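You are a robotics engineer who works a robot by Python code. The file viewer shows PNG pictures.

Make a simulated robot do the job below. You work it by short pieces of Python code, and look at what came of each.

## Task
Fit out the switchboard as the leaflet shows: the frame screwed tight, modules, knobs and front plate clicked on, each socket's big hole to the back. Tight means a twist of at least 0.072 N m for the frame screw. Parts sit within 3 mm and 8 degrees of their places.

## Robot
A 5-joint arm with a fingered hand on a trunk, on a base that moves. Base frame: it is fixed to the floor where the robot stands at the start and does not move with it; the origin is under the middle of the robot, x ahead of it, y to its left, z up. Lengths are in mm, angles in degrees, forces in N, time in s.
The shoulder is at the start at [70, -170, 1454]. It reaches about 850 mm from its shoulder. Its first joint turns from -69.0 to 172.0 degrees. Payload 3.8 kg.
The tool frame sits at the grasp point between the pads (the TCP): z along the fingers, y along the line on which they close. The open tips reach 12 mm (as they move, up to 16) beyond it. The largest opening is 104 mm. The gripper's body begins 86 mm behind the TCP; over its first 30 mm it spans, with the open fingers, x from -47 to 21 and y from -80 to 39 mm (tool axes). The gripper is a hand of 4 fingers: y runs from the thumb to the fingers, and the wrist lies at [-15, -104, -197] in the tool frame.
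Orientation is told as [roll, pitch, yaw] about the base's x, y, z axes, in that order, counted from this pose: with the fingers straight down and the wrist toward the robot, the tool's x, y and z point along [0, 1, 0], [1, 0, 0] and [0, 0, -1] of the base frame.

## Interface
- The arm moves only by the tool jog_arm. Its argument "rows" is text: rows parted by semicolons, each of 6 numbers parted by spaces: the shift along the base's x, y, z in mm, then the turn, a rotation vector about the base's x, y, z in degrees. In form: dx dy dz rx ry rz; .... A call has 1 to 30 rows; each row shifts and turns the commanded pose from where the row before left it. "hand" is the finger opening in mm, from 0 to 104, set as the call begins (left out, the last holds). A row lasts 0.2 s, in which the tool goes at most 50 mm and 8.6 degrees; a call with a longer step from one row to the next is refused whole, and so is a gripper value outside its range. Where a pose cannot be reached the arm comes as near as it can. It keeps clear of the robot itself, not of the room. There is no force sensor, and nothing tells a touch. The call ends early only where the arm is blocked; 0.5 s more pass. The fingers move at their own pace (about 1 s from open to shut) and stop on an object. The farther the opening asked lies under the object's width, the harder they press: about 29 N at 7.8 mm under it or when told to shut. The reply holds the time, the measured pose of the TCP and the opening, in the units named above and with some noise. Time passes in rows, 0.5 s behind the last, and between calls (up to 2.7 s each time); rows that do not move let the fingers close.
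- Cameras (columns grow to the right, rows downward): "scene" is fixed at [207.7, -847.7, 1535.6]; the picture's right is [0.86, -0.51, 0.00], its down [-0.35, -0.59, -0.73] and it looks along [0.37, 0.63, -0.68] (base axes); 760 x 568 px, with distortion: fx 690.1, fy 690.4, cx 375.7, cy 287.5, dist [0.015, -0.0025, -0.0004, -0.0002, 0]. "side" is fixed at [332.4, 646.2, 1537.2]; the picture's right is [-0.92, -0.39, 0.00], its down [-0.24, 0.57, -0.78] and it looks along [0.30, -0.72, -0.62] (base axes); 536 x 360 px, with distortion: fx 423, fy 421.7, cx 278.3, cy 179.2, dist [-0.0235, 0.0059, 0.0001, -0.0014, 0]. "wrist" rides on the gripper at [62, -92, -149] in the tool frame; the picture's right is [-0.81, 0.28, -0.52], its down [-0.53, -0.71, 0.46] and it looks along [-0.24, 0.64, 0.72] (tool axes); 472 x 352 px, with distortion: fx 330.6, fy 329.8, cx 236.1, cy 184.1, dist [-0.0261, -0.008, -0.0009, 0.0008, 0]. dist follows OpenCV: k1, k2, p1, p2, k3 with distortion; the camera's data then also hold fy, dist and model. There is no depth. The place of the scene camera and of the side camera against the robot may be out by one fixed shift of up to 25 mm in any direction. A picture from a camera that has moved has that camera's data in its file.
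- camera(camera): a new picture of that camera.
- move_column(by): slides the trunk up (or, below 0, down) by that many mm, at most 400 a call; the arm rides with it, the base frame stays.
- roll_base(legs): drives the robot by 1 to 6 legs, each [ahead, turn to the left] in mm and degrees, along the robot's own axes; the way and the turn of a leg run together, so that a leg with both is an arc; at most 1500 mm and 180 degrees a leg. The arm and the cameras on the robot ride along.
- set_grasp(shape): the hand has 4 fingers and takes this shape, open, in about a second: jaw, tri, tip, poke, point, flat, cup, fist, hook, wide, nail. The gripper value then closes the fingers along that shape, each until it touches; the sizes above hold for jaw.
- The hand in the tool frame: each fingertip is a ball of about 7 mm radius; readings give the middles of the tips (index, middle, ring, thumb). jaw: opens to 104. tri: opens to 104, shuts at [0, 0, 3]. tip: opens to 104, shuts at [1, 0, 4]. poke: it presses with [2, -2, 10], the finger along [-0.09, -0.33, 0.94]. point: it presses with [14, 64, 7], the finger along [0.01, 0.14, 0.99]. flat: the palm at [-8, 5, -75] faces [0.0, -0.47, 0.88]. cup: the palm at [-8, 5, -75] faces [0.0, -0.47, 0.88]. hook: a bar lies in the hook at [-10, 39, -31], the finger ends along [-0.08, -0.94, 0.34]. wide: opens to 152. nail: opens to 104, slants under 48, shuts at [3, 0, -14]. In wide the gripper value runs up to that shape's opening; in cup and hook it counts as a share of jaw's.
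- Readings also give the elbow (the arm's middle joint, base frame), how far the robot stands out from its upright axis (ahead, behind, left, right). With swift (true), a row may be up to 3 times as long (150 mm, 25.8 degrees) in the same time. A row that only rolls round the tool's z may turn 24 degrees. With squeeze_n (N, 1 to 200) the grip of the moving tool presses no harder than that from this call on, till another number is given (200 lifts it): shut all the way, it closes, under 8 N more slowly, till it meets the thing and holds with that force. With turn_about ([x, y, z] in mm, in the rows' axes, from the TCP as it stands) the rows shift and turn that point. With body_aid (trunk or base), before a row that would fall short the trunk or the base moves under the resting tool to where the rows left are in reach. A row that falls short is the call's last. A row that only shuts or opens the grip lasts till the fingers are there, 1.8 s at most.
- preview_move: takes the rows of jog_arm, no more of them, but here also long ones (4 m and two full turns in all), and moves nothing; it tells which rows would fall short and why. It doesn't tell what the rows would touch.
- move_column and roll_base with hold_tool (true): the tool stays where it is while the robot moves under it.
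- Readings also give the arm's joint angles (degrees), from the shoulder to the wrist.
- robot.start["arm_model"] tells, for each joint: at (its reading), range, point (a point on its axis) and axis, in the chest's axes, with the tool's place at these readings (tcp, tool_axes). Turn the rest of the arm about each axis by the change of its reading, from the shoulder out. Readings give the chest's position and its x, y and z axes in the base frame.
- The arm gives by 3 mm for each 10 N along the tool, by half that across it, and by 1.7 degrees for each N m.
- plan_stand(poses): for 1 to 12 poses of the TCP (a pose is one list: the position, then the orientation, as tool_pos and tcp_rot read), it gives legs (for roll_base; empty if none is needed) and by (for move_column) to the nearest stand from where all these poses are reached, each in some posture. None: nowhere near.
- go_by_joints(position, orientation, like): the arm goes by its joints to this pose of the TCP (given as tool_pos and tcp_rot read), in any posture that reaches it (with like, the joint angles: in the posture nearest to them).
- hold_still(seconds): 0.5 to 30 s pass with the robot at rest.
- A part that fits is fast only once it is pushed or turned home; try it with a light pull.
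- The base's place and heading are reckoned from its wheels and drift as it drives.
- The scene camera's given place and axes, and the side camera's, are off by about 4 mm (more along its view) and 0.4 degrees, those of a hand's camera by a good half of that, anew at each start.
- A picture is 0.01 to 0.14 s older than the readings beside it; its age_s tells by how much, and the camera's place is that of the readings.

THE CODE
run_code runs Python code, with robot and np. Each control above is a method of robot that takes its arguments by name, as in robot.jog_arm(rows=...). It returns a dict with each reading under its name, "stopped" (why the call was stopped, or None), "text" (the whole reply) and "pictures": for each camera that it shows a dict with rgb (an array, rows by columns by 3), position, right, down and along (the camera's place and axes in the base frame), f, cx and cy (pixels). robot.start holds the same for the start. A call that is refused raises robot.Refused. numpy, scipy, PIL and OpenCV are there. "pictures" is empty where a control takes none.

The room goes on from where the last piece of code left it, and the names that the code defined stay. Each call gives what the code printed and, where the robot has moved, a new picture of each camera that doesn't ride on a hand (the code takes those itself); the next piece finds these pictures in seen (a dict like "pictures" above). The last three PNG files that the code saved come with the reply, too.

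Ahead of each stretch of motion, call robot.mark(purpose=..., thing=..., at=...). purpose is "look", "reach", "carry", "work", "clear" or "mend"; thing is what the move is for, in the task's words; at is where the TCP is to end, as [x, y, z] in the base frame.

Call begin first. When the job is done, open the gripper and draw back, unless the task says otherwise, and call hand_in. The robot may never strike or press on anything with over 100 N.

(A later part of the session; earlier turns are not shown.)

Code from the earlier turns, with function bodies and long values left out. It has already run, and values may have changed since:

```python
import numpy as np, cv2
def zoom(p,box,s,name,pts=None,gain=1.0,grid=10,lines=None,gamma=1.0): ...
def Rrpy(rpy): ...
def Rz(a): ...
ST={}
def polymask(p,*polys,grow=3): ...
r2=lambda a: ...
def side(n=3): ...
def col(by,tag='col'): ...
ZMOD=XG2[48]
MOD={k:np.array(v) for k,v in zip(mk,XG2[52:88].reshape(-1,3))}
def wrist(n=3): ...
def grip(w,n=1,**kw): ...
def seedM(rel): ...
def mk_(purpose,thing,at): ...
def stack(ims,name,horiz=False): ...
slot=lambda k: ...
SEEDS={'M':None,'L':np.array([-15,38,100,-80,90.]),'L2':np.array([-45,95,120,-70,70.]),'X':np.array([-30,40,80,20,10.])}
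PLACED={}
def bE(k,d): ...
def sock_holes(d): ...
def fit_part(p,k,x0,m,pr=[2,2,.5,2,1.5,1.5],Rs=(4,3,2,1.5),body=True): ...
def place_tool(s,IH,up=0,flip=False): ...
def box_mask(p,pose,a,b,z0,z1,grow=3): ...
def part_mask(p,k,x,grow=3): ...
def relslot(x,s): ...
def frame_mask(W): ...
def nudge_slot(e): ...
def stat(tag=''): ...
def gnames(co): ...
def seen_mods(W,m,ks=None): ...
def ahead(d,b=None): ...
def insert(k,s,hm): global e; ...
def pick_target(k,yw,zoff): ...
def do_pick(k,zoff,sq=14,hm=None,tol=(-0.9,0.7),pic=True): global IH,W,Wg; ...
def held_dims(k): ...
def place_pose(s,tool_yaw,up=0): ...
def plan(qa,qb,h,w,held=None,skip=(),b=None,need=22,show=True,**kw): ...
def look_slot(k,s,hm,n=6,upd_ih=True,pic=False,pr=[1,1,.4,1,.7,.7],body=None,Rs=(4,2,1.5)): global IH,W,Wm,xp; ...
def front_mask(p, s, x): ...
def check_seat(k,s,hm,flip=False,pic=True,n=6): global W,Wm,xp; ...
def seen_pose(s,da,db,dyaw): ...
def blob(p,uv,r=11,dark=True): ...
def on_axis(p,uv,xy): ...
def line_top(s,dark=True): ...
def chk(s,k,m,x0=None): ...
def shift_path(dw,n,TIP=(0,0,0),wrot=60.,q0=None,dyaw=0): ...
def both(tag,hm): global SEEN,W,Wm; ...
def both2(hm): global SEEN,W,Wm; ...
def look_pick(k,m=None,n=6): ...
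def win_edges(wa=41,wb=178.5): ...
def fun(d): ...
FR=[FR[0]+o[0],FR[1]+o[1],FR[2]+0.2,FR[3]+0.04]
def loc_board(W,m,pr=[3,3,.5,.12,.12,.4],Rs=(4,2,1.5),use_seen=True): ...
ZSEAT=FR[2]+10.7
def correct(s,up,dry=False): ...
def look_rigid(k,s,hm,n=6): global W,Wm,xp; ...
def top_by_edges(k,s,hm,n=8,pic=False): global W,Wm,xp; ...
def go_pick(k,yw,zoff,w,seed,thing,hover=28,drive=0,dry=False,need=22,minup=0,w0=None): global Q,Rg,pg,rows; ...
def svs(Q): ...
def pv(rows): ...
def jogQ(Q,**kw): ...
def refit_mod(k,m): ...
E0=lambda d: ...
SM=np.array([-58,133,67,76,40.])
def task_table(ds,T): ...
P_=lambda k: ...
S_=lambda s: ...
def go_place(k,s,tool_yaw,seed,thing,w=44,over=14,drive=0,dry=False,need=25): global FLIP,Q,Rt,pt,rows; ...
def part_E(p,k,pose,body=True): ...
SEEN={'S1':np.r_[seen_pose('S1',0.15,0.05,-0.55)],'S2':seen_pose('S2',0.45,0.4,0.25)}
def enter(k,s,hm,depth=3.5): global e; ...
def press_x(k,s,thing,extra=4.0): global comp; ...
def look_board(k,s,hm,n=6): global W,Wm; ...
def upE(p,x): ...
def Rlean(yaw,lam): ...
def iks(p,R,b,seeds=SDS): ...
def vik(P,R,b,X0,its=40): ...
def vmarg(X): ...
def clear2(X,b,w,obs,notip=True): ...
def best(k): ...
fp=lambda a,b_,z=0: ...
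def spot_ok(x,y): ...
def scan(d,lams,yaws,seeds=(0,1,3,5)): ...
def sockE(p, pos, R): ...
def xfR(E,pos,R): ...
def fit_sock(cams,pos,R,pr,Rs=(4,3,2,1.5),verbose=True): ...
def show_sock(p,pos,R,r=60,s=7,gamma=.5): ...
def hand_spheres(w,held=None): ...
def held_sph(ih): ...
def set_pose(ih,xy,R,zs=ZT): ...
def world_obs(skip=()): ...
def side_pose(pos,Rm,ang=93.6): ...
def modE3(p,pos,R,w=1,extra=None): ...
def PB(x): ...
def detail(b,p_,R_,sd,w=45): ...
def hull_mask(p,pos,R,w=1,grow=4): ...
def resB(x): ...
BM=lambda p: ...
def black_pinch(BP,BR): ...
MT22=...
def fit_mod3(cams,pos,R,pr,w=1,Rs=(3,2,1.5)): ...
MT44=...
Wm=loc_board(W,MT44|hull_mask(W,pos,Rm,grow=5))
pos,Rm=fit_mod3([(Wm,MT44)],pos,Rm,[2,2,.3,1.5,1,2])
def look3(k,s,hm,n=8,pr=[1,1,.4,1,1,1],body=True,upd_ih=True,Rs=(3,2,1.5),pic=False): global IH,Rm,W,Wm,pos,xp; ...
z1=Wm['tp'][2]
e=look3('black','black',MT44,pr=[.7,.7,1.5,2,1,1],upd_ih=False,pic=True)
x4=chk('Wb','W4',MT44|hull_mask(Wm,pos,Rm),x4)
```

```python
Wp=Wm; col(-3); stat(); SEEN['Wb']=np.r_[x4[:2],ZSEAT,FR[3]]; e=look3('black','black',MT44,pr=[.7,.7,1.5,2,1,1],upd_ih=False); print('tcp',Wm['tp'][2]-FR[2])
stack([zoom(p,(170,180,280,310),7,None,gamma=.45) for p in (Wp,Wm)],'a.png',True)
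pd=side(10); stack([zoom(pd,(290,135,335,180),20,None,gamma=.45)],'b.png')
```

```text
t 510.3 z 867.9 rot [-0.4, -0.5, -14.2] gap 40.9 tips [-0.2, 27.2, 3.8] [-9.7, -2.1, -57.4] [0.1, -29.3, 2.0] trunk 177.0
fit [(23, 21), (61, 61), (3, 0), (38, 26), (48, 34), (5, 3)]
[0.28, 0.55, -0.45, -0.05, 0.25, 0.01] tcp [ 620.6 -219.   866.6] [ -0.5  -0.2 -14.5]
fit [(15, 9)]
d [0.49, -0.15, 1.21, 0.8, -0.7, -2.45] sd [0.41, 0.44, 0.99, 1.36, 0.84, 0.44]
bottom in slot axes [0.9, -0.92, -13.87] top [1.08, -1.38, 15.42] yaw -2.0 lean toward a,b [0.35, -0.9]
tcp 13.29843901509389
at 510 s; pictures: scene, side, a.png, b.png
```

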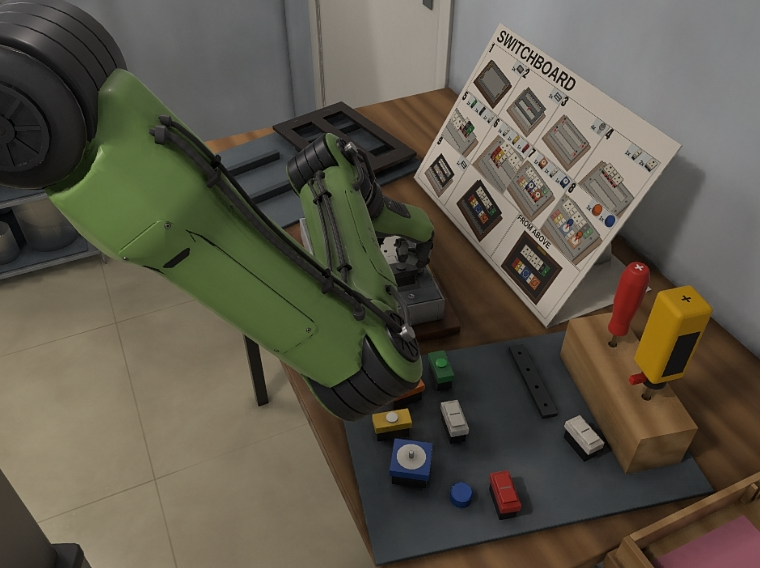

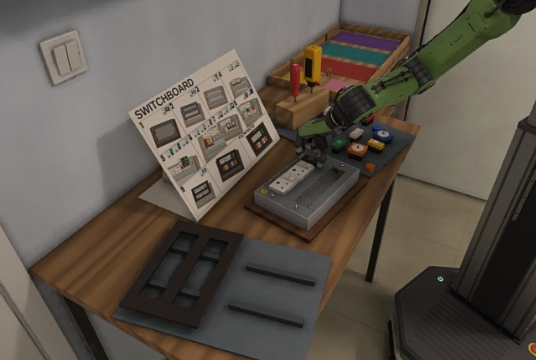

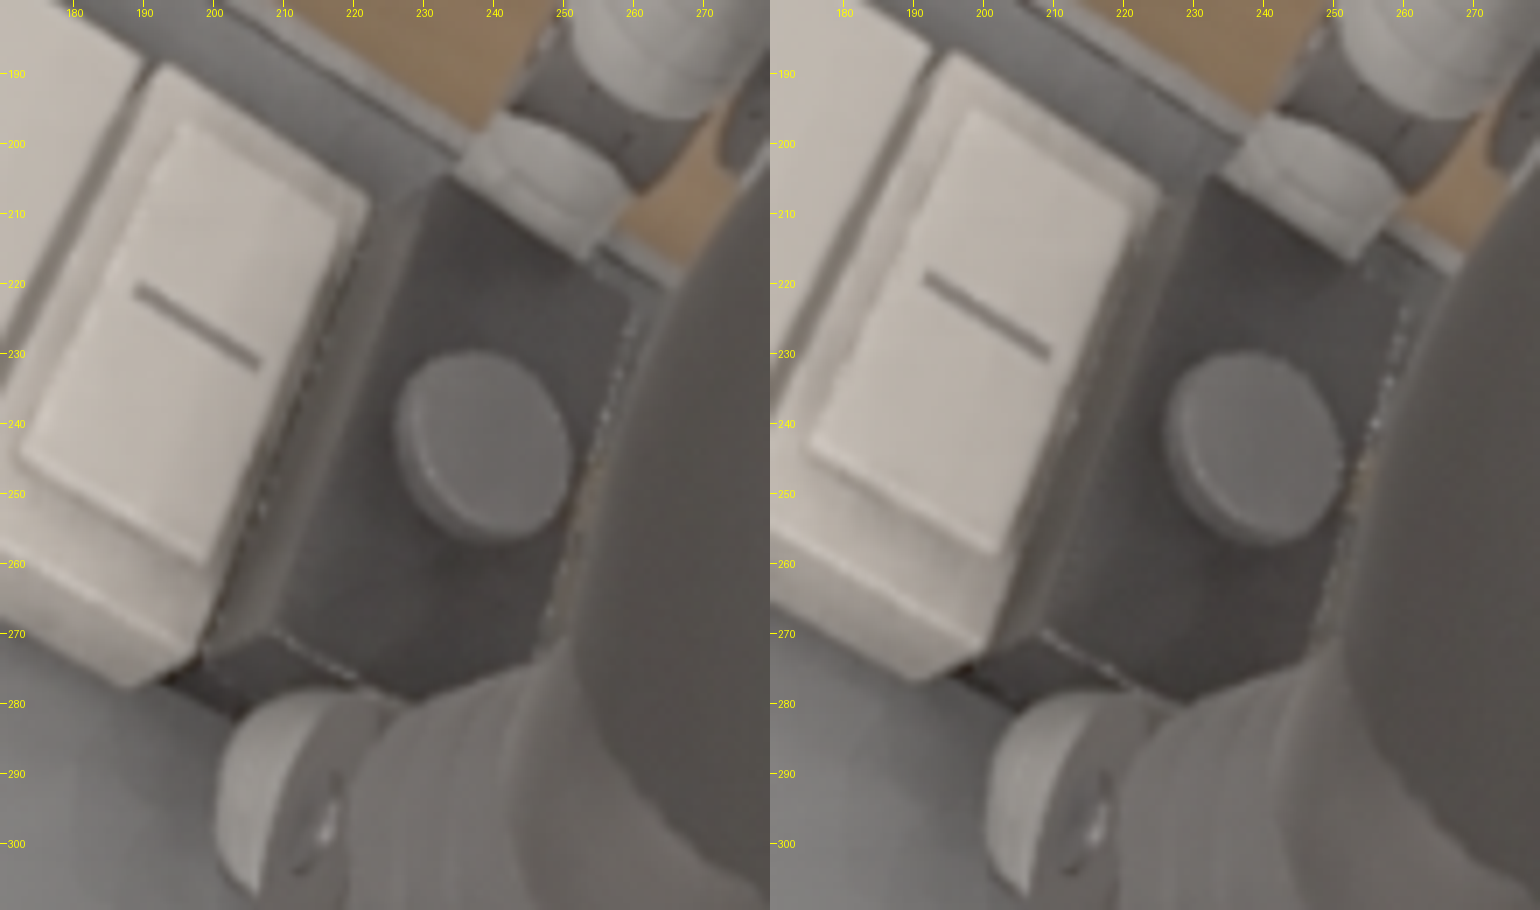

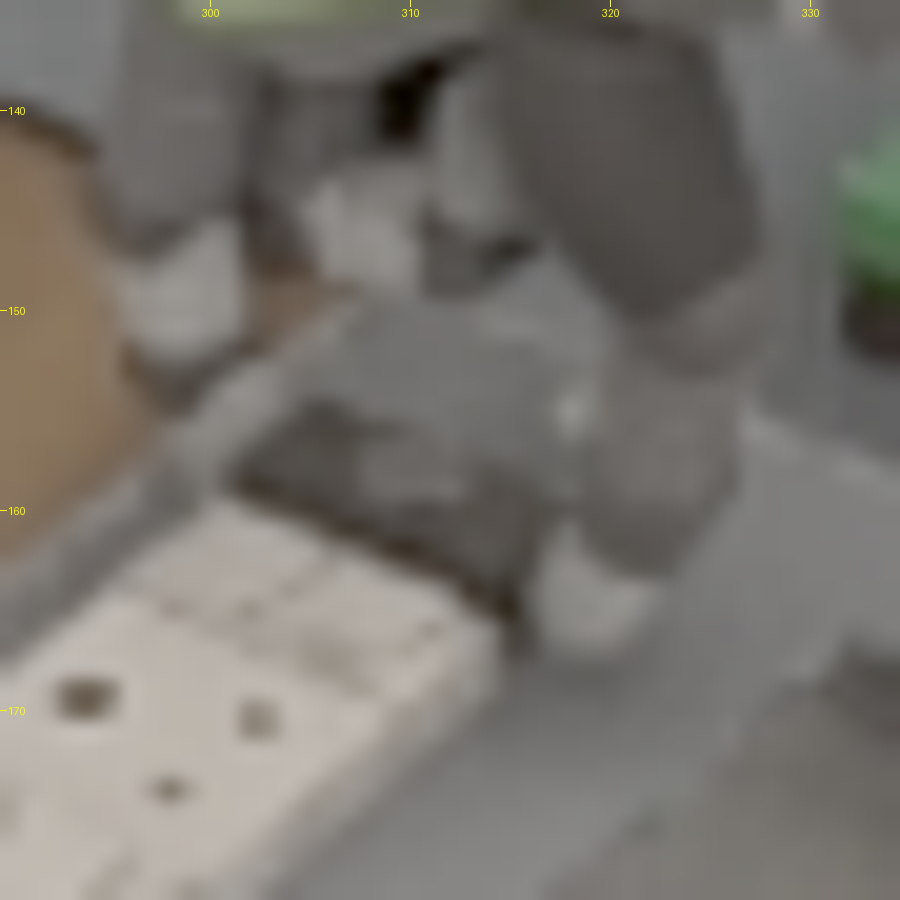

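```python
robot.mark(**mk_('work','black module (press it home from above)',fp(36,-56.25,23)))
grip(51,1); col(19); grip(18,1,squeeze_n=14)
W=wrist(6); xs=np.r_[slot('black')[:2],ZSEAT+5,FR[3]]; MT18=MT22|polymask(W,[(224,222),(226,238),(244,240),(258,226),(258,250),(222,250),(208,262),(205,284),(230,300),(258,300)],grow=3)
Wm=loc_board(W,MT18|part_mask(W,'black',xs)); print('tcp',r2((Wm['tp']-fp(36,-56.25))@Rz(FR[3])),'reading',W['tp'][2]-FR[2]); Wp=Wm
dd=W['tp'][2]-FR[2]-17.5; z1=W['tp'][2]; col(-dd); stat('press')
W=wrist(6); Wm=loc_board(W,MT18|part_mask(W,'black',xs)); print('tcp',r2((Wm['tp']-fp(36,-56.25))@Rz(FR[3])),'reading',W['tp'][2]-FR[2],'compression',dd-(z1-W['tp'][2]))
stack([zoom(p,(160,180,280,320),7,None,gamma=.45) for p in (Wp,Wm)],'a.png',True)
```

```text
grip 51 gap 50.4 tips [[0.4, 33.6, 4.5], [-9.1, -3.5, -48.0], [-25.8, -7.3, -57.2], [0.4, -33.0, 3.5]] t 511.6
grip 18 gap 15.4 tips [[1.1, 8.5, 2.8], [-8.7, -3.8, -48.7], [-25.1, -7.1, -57.8], [0.0, -10.8, 1.1]] t 514.0
fit [(21, 21), (61, 61), (2, 0), (38, 22), (48, 36), (5, 2)]
[1.01, 0.38, 0.15, -0.06, 0.25, 0.04] tcp [ 620.4 -219.5  883.7] [ -0.7  -0.4 -14.5]
tcp [0.49, -1.99, 30.37] reading 30.22367876744613
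press t 514.9 z 876.5 rot [-0.1, -0.8, -14.2] gap 18.6 tips [-0.3, 16.6, 4.0] [-8.5, -4.4, -47.9] [0.0, -15.8, 2.6] trunk 171.0
fit [(21, 21), (62, 62), (3, 1), (38, 24), (48, 32), (5, 0)]
[0.41, -0.48, -0.12, -0.15, 0.3, -0.07] tcp [ 620.1 -218.2  876.2] [ -0.4  -0.5 -14.5]
tcp [-0.1, -0.76, 22.86] reading 22.976589233273216 compression 5.4765892332732165
at 515 s; pictures: scene, side, a.png
```

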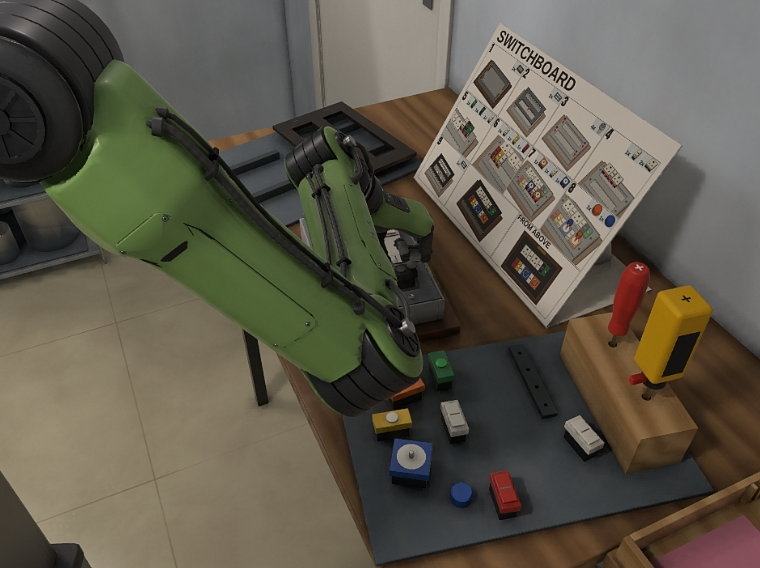

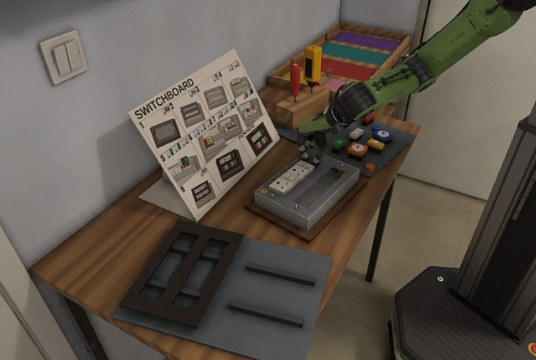

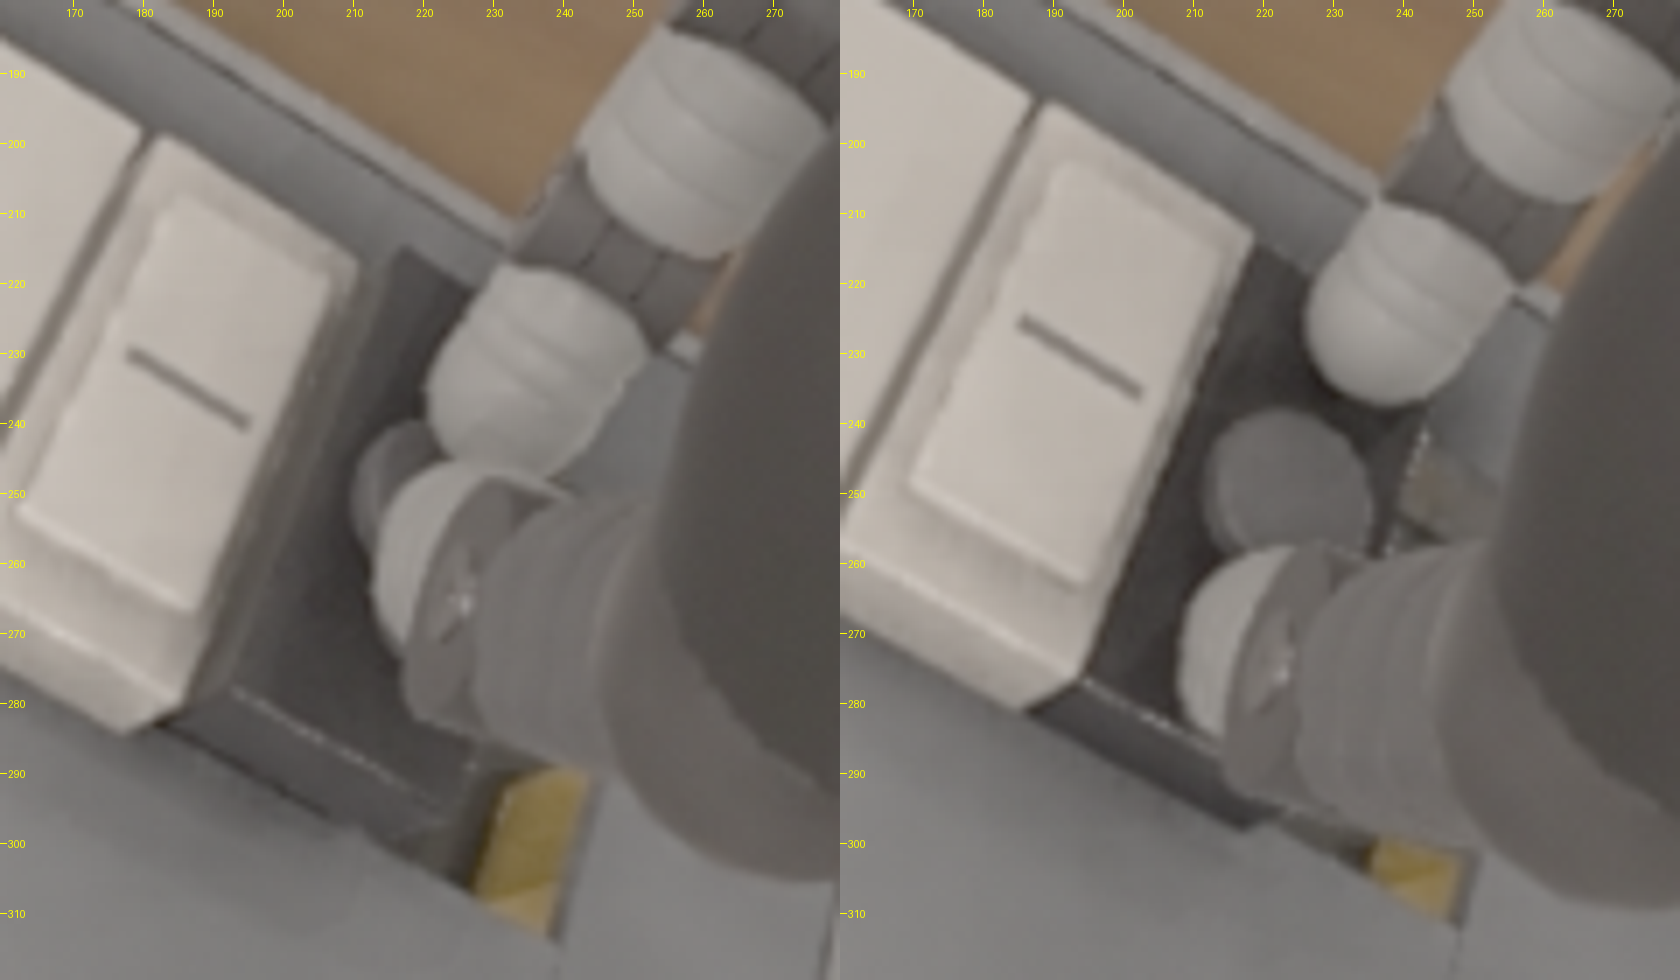

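```python
def pull_test(k,s,thing,hm,up=10.5):
    global W,Wm
    robot.mark(**mk_('work',thing+' (light pull)',np.r_[slot(s)[:2],FR[2]+18]))
    col(up); grip(51,1); W=wrist(3); col(-(W['tp'][2]-FR[2]-13.2)); grip(0,1,squeeze_n=2); W=wrist(4); z0=W['tp'][2]; Wp=W
    col(4.5); stat('pull'); W=wrist(6); print('tcp from',z0-FR[2],'to',W['tp'][2]-FR[2])
    stack([zoom(p,(150,170,290,320),6,None,gamma=.45) for p in (Wp,W)],'a.png',True)
pull_test('black','black','black module',MT44)
```

```text
grip 51 gap 50.8 tips [[0.0, 32.3, 4.7], [-8.5, -4.4, -47.9], [-24.2, -7.0, -55.1], [0.4, -33.9, 2.5]] t 516.6
grip 0 gap 42.3 tips [[-0.8, 27.3, 3.8], [-7.5, -3.5, -50.8], [-24.9, -6.8, -57.9], [-0.1, -29.4, 3.3]] t 518.6
pull t 519.4 z 872.9 rot [-0.4, -0.6, -14.3] gap 39.6 tips [0.3, 26.4, 3.9] [-8.0, -3.6, -50.7] [-0.5, -27.3, 3.5] trunk 171.0
tcp from 12.873841303106133 to 18.333324802634024
at 519 s; pictures: scene, side, a.png
```

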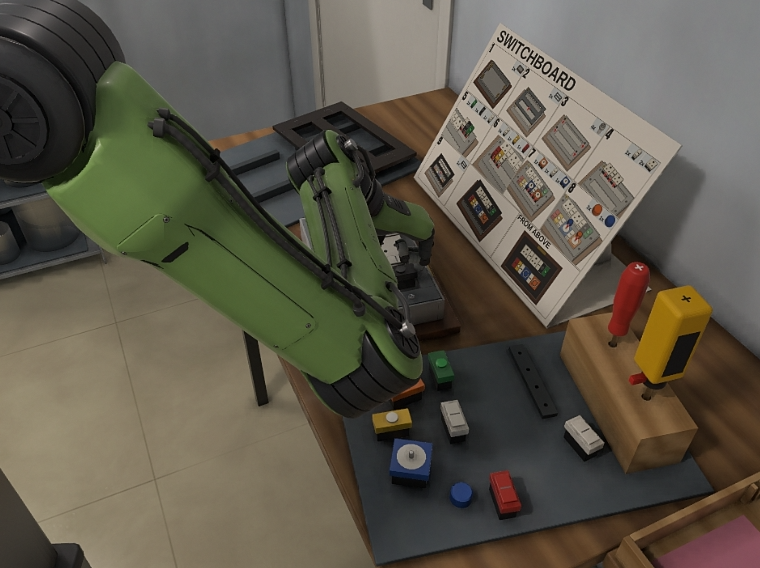

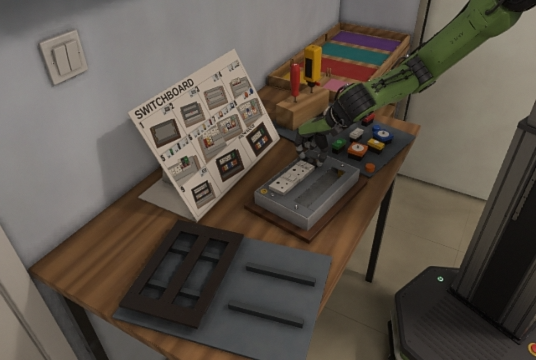

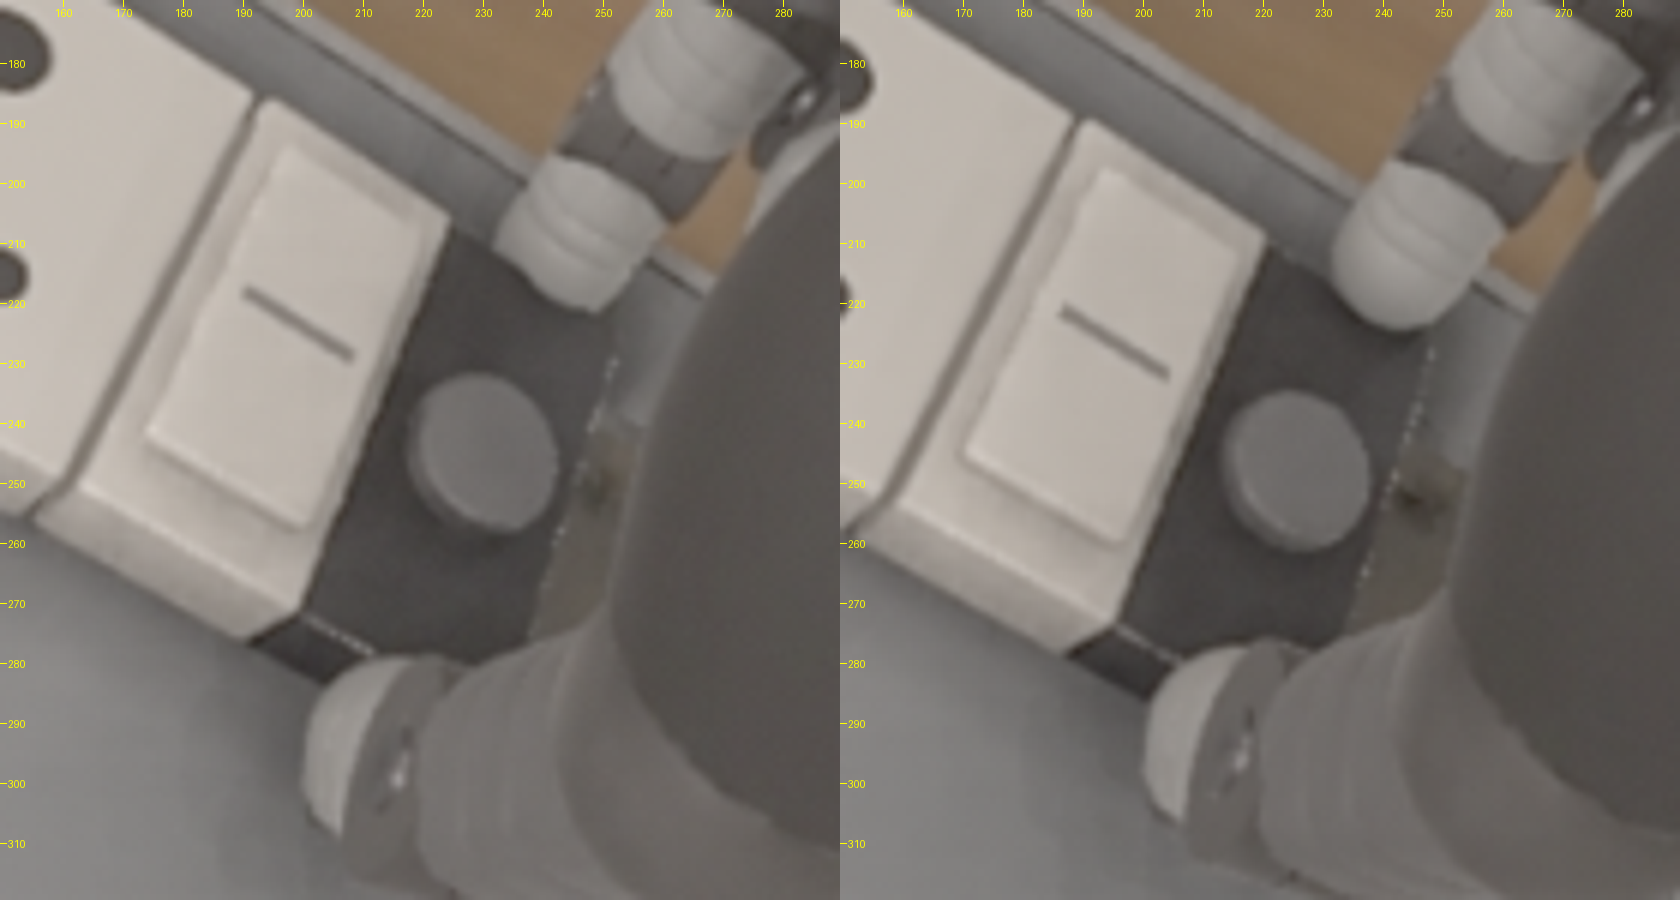

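```python
PLACED['black']='black'
def tt(ds,T):
    for d in ds:
        b=ahead(d); o=[]
        for nm_,p_,yw,sds in T:
            X,e=vik(np.tile(p_,(len(sds),1)),np.tile(Rrpy([0,0,yw]),(len(sds),1,1)),b,np.c_[np.array(sds),np.full(len(sds),1250)],its=60); ok=e<.3
            if not ok.any(): o.append(nm_+' --'); continue
            j=np.argmax(np.where(ok,vmarg(X),-9)); o.append('%s h%.0f m%.0f%s'%(nm_,X[j,5],vmarg(X)[j],'L' if X[j,3]<-40 else ''))
        print(d,'|'.join(o))
SA=[SEEDS['L'],seedM(0),SM,seedM(40)]
mp=lambda k:np.r_[MOD[k][:2],835]; sp=lambda s:np.r_[slot(s)[:2],FR[2]+14]; F3=FR[3]
T=[('gr',mp('green'),73.1,SA),('ye71',mp('yellow'),70.9,SA),('ye-19',mp('yellow'),-19.1,SA),('ye161',mp('yellow'),160.9,SA),('red70',mp('red'),69.7,SA),('red160',mp('red'),159.7,SA),('red-20',mp('red'),-20.3,SA),('W1',mp('W1'),72.2,SA),('W1y',mp('W1'),162.2,SA),('W3',mp('W3'),86.4,SA),('W3y',mp('W3'),-3.6,SA),('or83',mp('orange'),83.2,SA),('or173',mp('orange'),173.2,SA),('or-7',mp('orange'),-6.8,SA),('bl51',mp('blue'),50.6,SA),('bl141',mp('blue'),140.6,SA),('bl-39',mp('blue'),-39.4,SA)]
tt((-40,0,30,60,100),T)
T=[(s+n,sp(s),F3+y,SA) for s in ('red','yellow','Wc','blue','Wd','orange') for n,y in (('0',0),('90',90),('180',180))]
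tt((-40,0,30,60,100),T)
```

```text
-40 gr h1339 m11|ye71 h1392 m9|ye-19 h1299 m13L|ye161 --|red70 h1416 m9|red160 --|red-20 --|W1 h1386 m9|W1y --|W3 h1296 m7|W3y h1371 m9|or83 h1343 m7|or173 --|or-7 h1322 m22L|bl51 --|bl141 --|bl-39 h1356 m18L
0 gr h1363 m10|ye71 h1414 m8|ye-19 h1279 m2L|ye161 --|red70 h1423 m9|red160 --|red-20 --|W1 h1404 m9|W1y --|W3 h1304 m6|W3y h1485 m36|or83 h1364 m6|or173 --|or-7 h1302 m13L|bl51 --|bl141 --|bl-39 h1342 m8L
30 gr h1379 m9|ye71 h1428 m7|ye-19 --|ye161 --|red70 h1426 m8|red160 --|red-20 --|W1 h1415 m8|W1y --|W3 h1308 m5|W3y --|or83 h1378 m5|or173 --|or-7 --|bl51 --|bl141 --|bl-39 --
60 gr h1394 m9|ye71 h1440 m7|ye-19 --|ye161 --|red70 h1427 m8|red160 --|red-20 --|W1 h1424 m8|W1y --|W3 h1309 m4|W3y --|or83 h1390 m4|or173 --|or-7 --|bl51 --|bl141 --|bl-39 --
100 gr h1411 m8|ye71 h1452 m6|ye-19 --|ye161 --|red70 h1423 m8|red160 --|red-20 --|W1 h1433 m7|W1y --|W3 h1306 m3|W3y --|or83 h1403 m2|or173 --|or-7 --|bl51 --|bl141 --|bl-39 --
-40 red0 --|red90 h1125 m9|red180 --|yellow0 --|yellow90 h1150 m14|yellow180 --|Wc0 --|Wc90 h1172 m18|Wc180 --|blue0 --|blue90 h1203 m17|blue180 h1050 m8|Wd0 --|Wd90 h1231 m16|Wd180 h1158 m11|orange0 --|orange90 h1258 m14|orange180 h1214 m5
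0 red0 --|red90 h1165 m16|red180 --|yellow0 --|yellow90 h1185 m18|yellow180 --|Wc0 --|Wc90 h1205 m17|Wc180 h1075 m9|blue0 --|blue90 h1233 m16|blue180 h1168 m10|Wd0 --|Wd90 h1260 m14|Wd180 h1221 m4|orange0 --|orange90 h1287 m13|orange180 --
30 red0 --|red90 h1189 m18|red180 --|yellow0 --|yellow90 h1208 m17|yellow180 h1099 m9|Wc0 --|Wc90 h1227 m16|Wc180 h1158 m12|blue0 --|blue90 h1254 m15|blue180 h1215 m5|Wd0 --|Wd90 h1281 m13|Wd180 h1256 m0|orange0 --|orange90 h1309 m12|orange180 --
60 red0 --|red90 h1212 m17|red180 h1118 m10|yellow0 --|yellow90 h1230 m16|yellow180 h1170 m11|Wc0 --|Wc90 h1248 m15|Wc180 h1208 m7|blue0 --|blue90 h1275 m13|blue180 h1251 m1|Wd0 --|Wd90 h1303 m12|Wd180 --|orange0 h1260 m3L|orange90 h1331 m11|orange180 --
100 red0 --|red90 h1239 m15|red180 h1197 m8|yellow0 --|yellow90 h1257 m14|yellow180 h1229 m5|Wc0 --|Wc90 h1275 m13|Wc180 h1255 m1|blue0 --|blue90 h1304 m12|blue180 --|Wd0 --|Wd90 h1333 m11|Wd180 --|orange0 h1275 m5L|orange90 h1361 m9|orange180 --
at 519 s; pictures: none, as the robot has not moved
```

```python
def pick_target(k,yw,zoff):
    R=Rrpy([0,0,yw]); return np.r_[MOD[k][:2],ZMOD+zoff]+R@[-0.2,0.6,0],R
robot.mark(**mk_('clear','black module',Wm['tp']+[0,0,40]))
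grip(55,1,squeeze_n=8)
go_pick('green',73.1,-1.0,55,seedM(12),'green push-button module',minup=30)
```

```text
grip 55 gap 54.6 tips [[-0.2, 34.7, 4.3], [-8.0, -3.8, -47.9], [-25.1, -7.6, -55.9], [0.4, -34.4, 3.1]] t 520.7
pick [ -56.2   69.8   90.4    7.1   60.2 1362.8] 0.0 mg 9.81
plan cost 5.3 viol 0.5 rows 16 maxstep 14 mm 7.6 deg 7.9 joint
   0 [ 620. -220.  947.] tilt 1 [ -6.  38. 110. -96.  82.] 69 tip black
   1 [ 620. -227.  942.] tilt 2 [-10.  39. 111. -92.  82.] 63 tip black
   2 [ 620. -235.  936.] tilt 3 [-13.  41. 112. -87.  81.] 58 tip black
   4 [ 618. -257.  924.] tilt 6 [-23.  46. 113. -75.  80.] 51 tip black
   8 [ 609. -305.  898.] tilt 8 [-42.  61. 110. -46.  75.] 34 tip box
   12 [ 594. -350.  874.] tilt 7 [-55.  72. 101. -16.  68.] 29 tip green
   15 [ 587. -370.  865.] tilt 2 [-57.  71.  93.   3.  62.] 19 tip green
   16 [ 586. -374.  863.] tilt 0 [-56.  70.  90.   7.  60.] 18 tip green
 t 525.6 tcp [585.4, -371.8, 862.0] [0.0, -0.1, 73.3] gap 56.0 q [-56.1  69.7  90.3   7.1  60.2] h 1390.1 base [  50.8 -353.2   61.6] model err [ 0.4 -1.1  0.2] [0.05, 0.02, 0.06] 
fit [(61, 60), (102, 100)]
[0.04, 0.12, -1.67, 0.08, -0.08, -0.1] tcp [ 586.  -373.3  860.2] [ 0.  -0.2 73. ]
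['green', 'orange'] off [0.45, -1.2, 24.38] yaw err -0.15
at 526 s; pictures: scene, side
```

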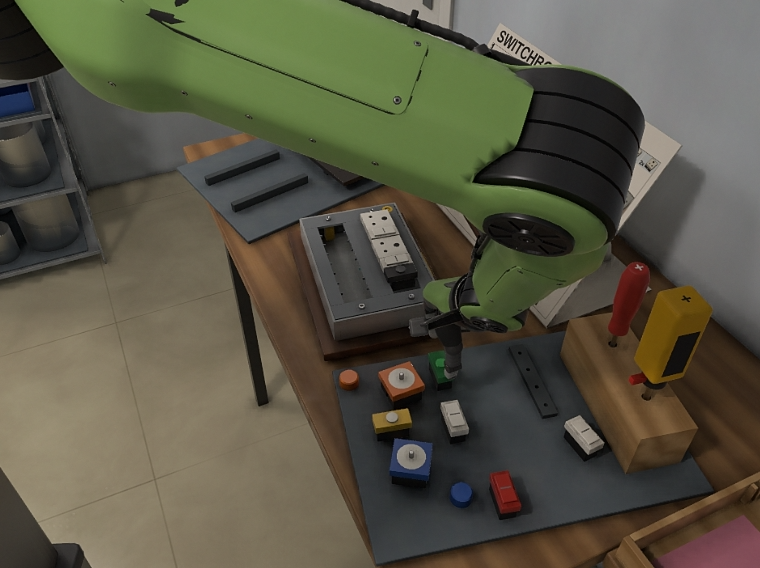

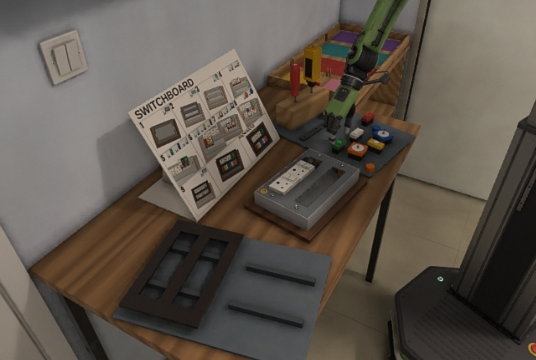

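```python
do_pick('green',-0.8,sq=5,hm=MT44,tol=(-1.2,1.0))
assert 38<ST['finger_gap']<46
go_place('green','green',FR[3],SEEDS['L'],'green push-button module',w=42,over=14)
e=look3('green','green',MT44,pr=[1,1,.4,2,1,1],pic=True)
xk=chk('black','black',MT44|hull_mask(Wm,pos,Rm),np.r_[slot('black')[:2],ZSEAT,FR[3]])
```

```text
t 526.6 z 836.6 rot [-0.1, 0.0, 73.3] gap 56.0 tips [-0.2, 34.7, 4.3] [-7.9, -2.8, -47.1] [0.4, -34.4, 3.1] trunk 123.0
fit [(32, 30), (102, 89)]
[0.26, 0.74, -1.34, 0.06, -0.04, 0.0] tcp [ 585.5 -373.3  835.3] [-0.1 -0.  72.9]
off [-0.01, -1.04, -0.55]
grip 0 gap 39.2 tips [[0.0, 25.7, 3.2], [-7.9, -2.5, -50.6], [-25.1, -7.3, -58.7], [-0.3, -29.6, 2.9]] t 527.9
fit [(102, 97)]
[0.1, 0.38, -0.85, 0.06, -0.1, -0.05] tcp [ 585.6 -373.9  835.4] [-0.1 -0.  72.7]
fit [(52, 51)]
part [585.53, -374.31, 835.84, 73.18, 0.15, 0.06] d [0.27, -0.04, -0.0, 0.1, 0.15, 0.06] sd [0.07, 0.11, 0.12, 0.16, 0.14, 0.24]
in hand [-0.08, -0.36, -0.42] yaw in hand 0.48
place [615.07, -239.26, 863.58] [ -0.3  -0.1 -15.2] [ -10.7   37.8  107.5  -91.1   85.7 1337.5] 0.0 mg 23.88
lift first 7.622505781958353
plan cost 5.3 viol 0.2 rows 17 maxstep 12 mm 7.7 deg 8.3 joint
   0 [ 585. -373.  845.] tilt 0 [-56.  70.  90.   7.  60.] 12 held table
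   1 [ 586. -370.  847.] tilt 2 [-57.  71.  93.   3.  62.] 13 held table
   2 [ 588. -366.  849.] tilt 4 [-57.  72.  95.  -3.  63.] 15 held table
   4 [ 591. -356.  856.] tilt 9 [-56.  73. 101. -16.  67.] 21 held table
   8 [ 602. -330.  885.] tilt 13 [-48.  67. 112. -47.  75.] 26 tip box
   12 [ 611. -295.  908.] tilt 9 [-31.  53. 116. -74.  81.] 26 held box
   16 [ 615. -248.  902.] tilt 2 [-14.  40. 110. -89.  85.] 12 held black
   17 [ 615. -239.  899.] tilt 0 [-11.  38. 108. -91.  86.] 4 held black
tcp [ 616.7 -240.5  896.8] down -0.6453486829127542
 t 532.6 tcp [615.1, -237.9, 896.4] [-0.3, 0.0, -15.0] gap 39.1 q [-10.8  37.8 107.4 -90.9  85.7] h 1371.6 base [  50.3 -353.5   61.6] model err [ 0.8  0.  -0.5] [-0.03, 0.12, -0.08] 
fit [(26, 20), (55, 55), (0, 0), (7, 7), (48, 30), (6, 0)]
[-0.3, 0.12, 0.08, -0.03, 0.19, 0.05] tcp [ 616.4 -240.4  896.9] [ -0.3   0.2 -15.2]
fit [(52, 42)]
d [-0.05, -0.06, 0.0, 0.59, 0.36, -0.43] sd [0.18, 0.18, 0.38, 0.26, 0.34, 0.15]
bottom in slot axes [1.17, -0.66, 14.74] top [1.58, -0.87, 44.03] yaw -0.37 lean toward a,b [0.8, -0.42]
fit [(57, 47)]
part [621.35, -217.73, 862.12, -14.11, 1.74, 0.49] d [0.92, -0.24, -1.88, 0.63, 1.74, 0.49] sd [0.22, 0.16, 0.62, 0.2, 0.46, 0.41]
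bottom in slot axes [0.69, 0.88, -20.46] top [0.96, -0.0, 8.82] yaw 0.63 lean toward a,b [0.51, -1.73]
at 533 s; pictures: scene, side, v157.png, v158.png
```

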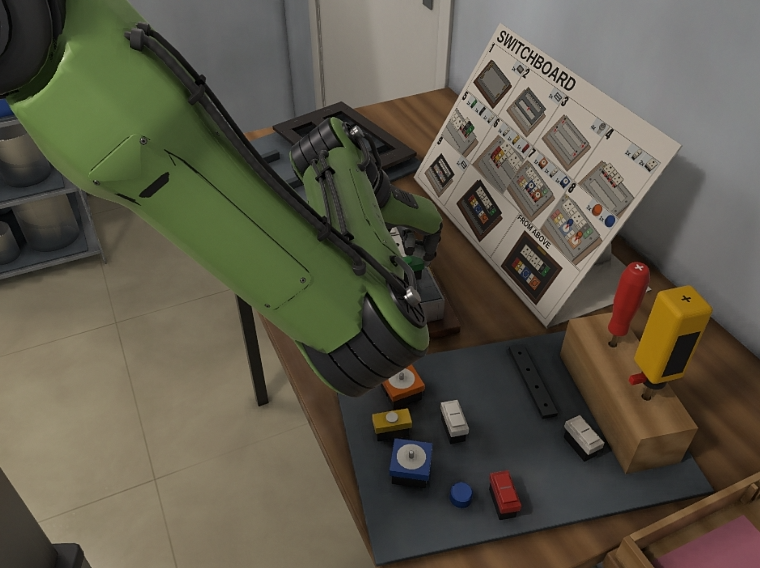

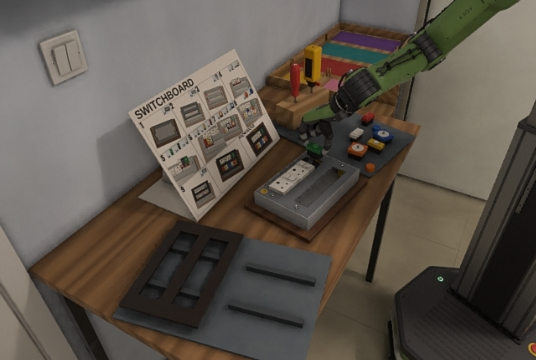

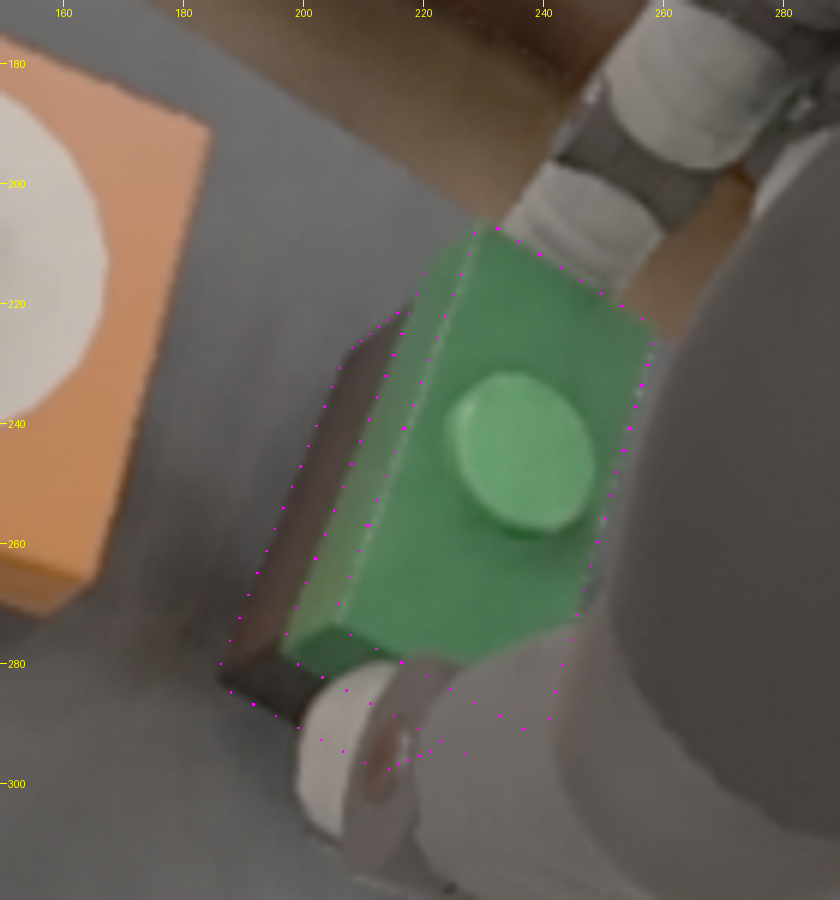

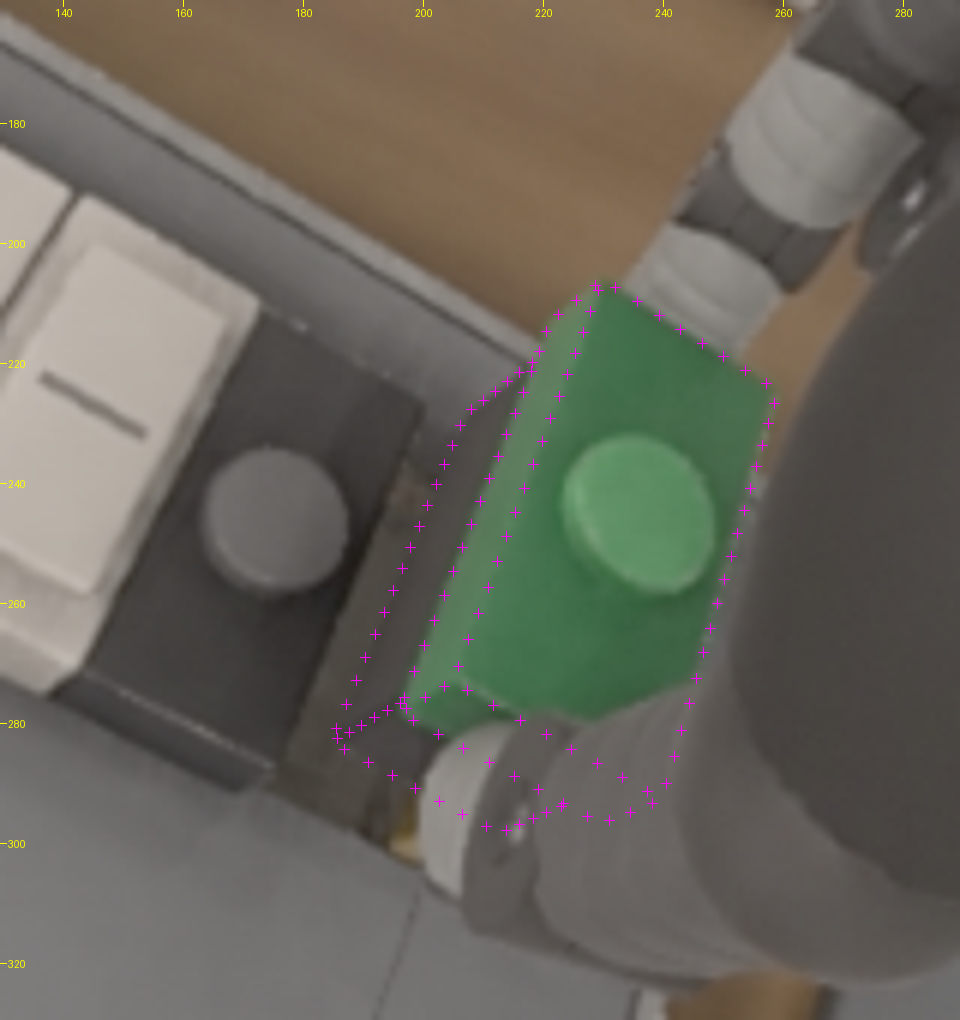

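```python
nudge_slot(np.array([1.3,0.05,0])); col(-(e[2]-3)); e=look3('green','green',MT44,pr=[.3,.3,.3,.5,.3,.3],upd_ih=False,pic=False)
if abs(e[0])<.7 and -1.1<e[1]<-.1:
    z1=Wm['tp'][2]; dd=e[2]+4.5; col(-dd); stat(); e=look3('green','green',MT44,pr=[.7,.7,.8,1.5,1,1],upd_ih=False,pic=True); print('compression',dd-(z1-Wm['tp'][2]))
```

```text
nudge [-1.27, 0.28, 0.0] [[-1.22, 0.25, -0.23, 0.04, 0.1, 0.03]] dz -0.23
fit [(22, 22), (56, 56), (0, 0), (7, 7), (48, 33), (6, 0)]
[1.04, 0.29, -1.27, -0.06, 0.28, -0.05] tcp [ 615.9 -240.1  885.6] [ -0.4   0.4 -15.1]
fit [(38, 28)]
d [-0.05, -0.0, -0.01, 0.11, -0.03, -0.02] sd [0.13, 0.12, 0.26, 0.39, 0.24, 0.15]
bottom in slot axes [0.43, -0.47, 3.43] top [0.96, -0.74, 32.73] yaw -0.31 lean toward a,b [1.02, -0.52]
 t 534.6 z 878.1 rot [-0.2, 0.0, -14.7] gap 39.1 tips [0.0, 25.7, 3.2] [-7.5, -1.8, -57.0] [-0.3, -29.6, 2.9] trunk 135.0
fit [(23, 23), (57, 57), (0, 0), (7, 7), (48, 32), (6, 0)]
[1.07, -0.23, -0.54, -0.05, 0.28, -0.07] tcp [ 615.9 -240.   877.5] [ -0.4   0.3 -15.1]
fit [(38, 34)]
d [0.24, 0.04, -0.03, -2.44, 0.84, 0.14] sd [0.27, 0.28, 0.64, 0.41, 0.57, 0.22]
bottom in slot axes [0.62, -1.4, -4.63] top [1.18, -0.29, 24.64] yaw -0.16 lean toward a,b [1.09, 2.17]
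compression -0.12929518906264548
at 535 s; pictures: scene, side, v159.png
```

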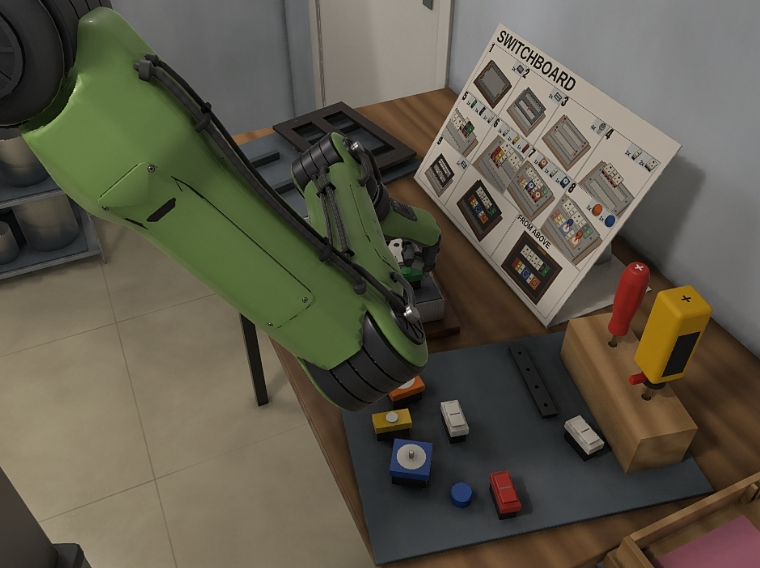

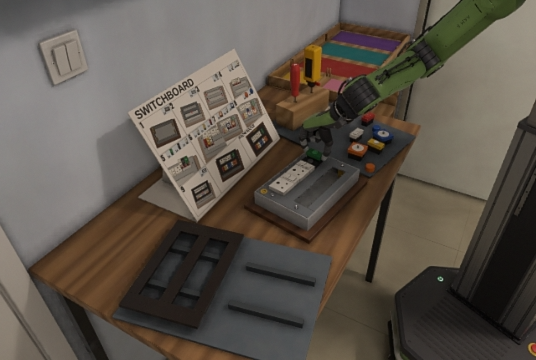

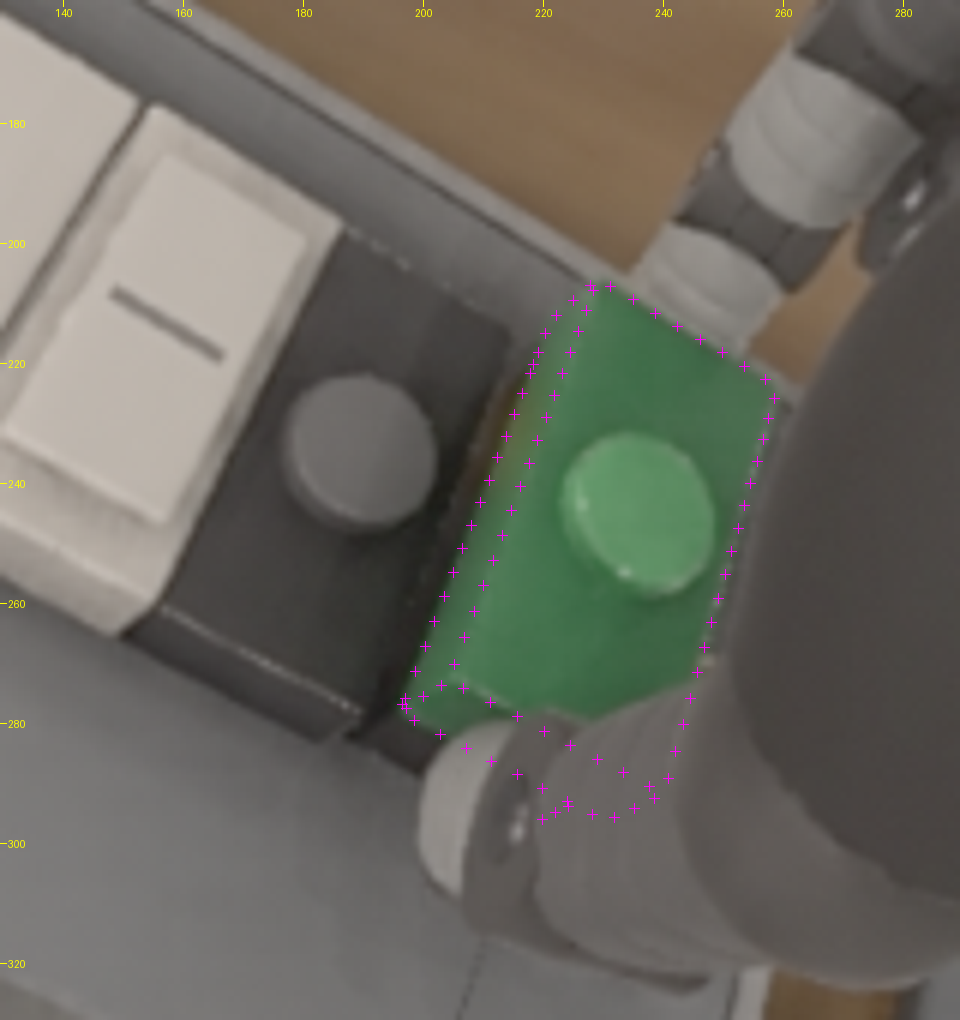

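```python
nudge_slot(np.array([0.4,0.6,0])); W=wrist(4); z1=W['tp'][2]; Wp=W; col(-8.3); stat(); e=look3('green','green',MT44,pr=[.7,.7,1.5,1,1,1],upd_ih=False); print('compression',8.3-(z1-W['tp'][2]),'tcp',Wm['tp'][2]-FR[2])
stack([zoom(p,(160,180,280,310),7,None,gamma=.45) for p in (Wp,Wm)],'a.png',True)
```

```text
nudge [-0.54, -0.48, 0.0] [[-0.52, -0.46, -0.21, -0.05, 0.04, -0.0]] dz -0.21
 t 535.7 z 872.1 rot [-0.1, 0.0, -14.7] gap 39.5 tips [-0.6, 26.8, 4.4] [-7.5, -1.8, -57.0] [-0.3, -29.6, 2.9] trunk 143.0
fit [(23, 23), (56, 56), (0, 0), (7, 7), (48, 32), (6, 0)]
[0.92, -0.08, -0.71, -0.06, 0.23, -0.01] tcp [ 615.2 -240.1  871.2] [ -0.3   0.3 -15. ]
fit [(17, 15)]
d [0.67, 0.11, 0.97, 0.49, 0.18, -0.06] sd [0.36, 0.44, 0.97, 0.87, 0.74, 0.39]
bottom in slot axes [0.36, -0.21, -9.99] top [0.99, -0.69, 19.3] yaw -0.27 lean toward a,b [1.22, -0.93]
compression 1.6783808283701553 tcp 17.905793459661595
at 536 s; pictures: scene, side, a.png
```

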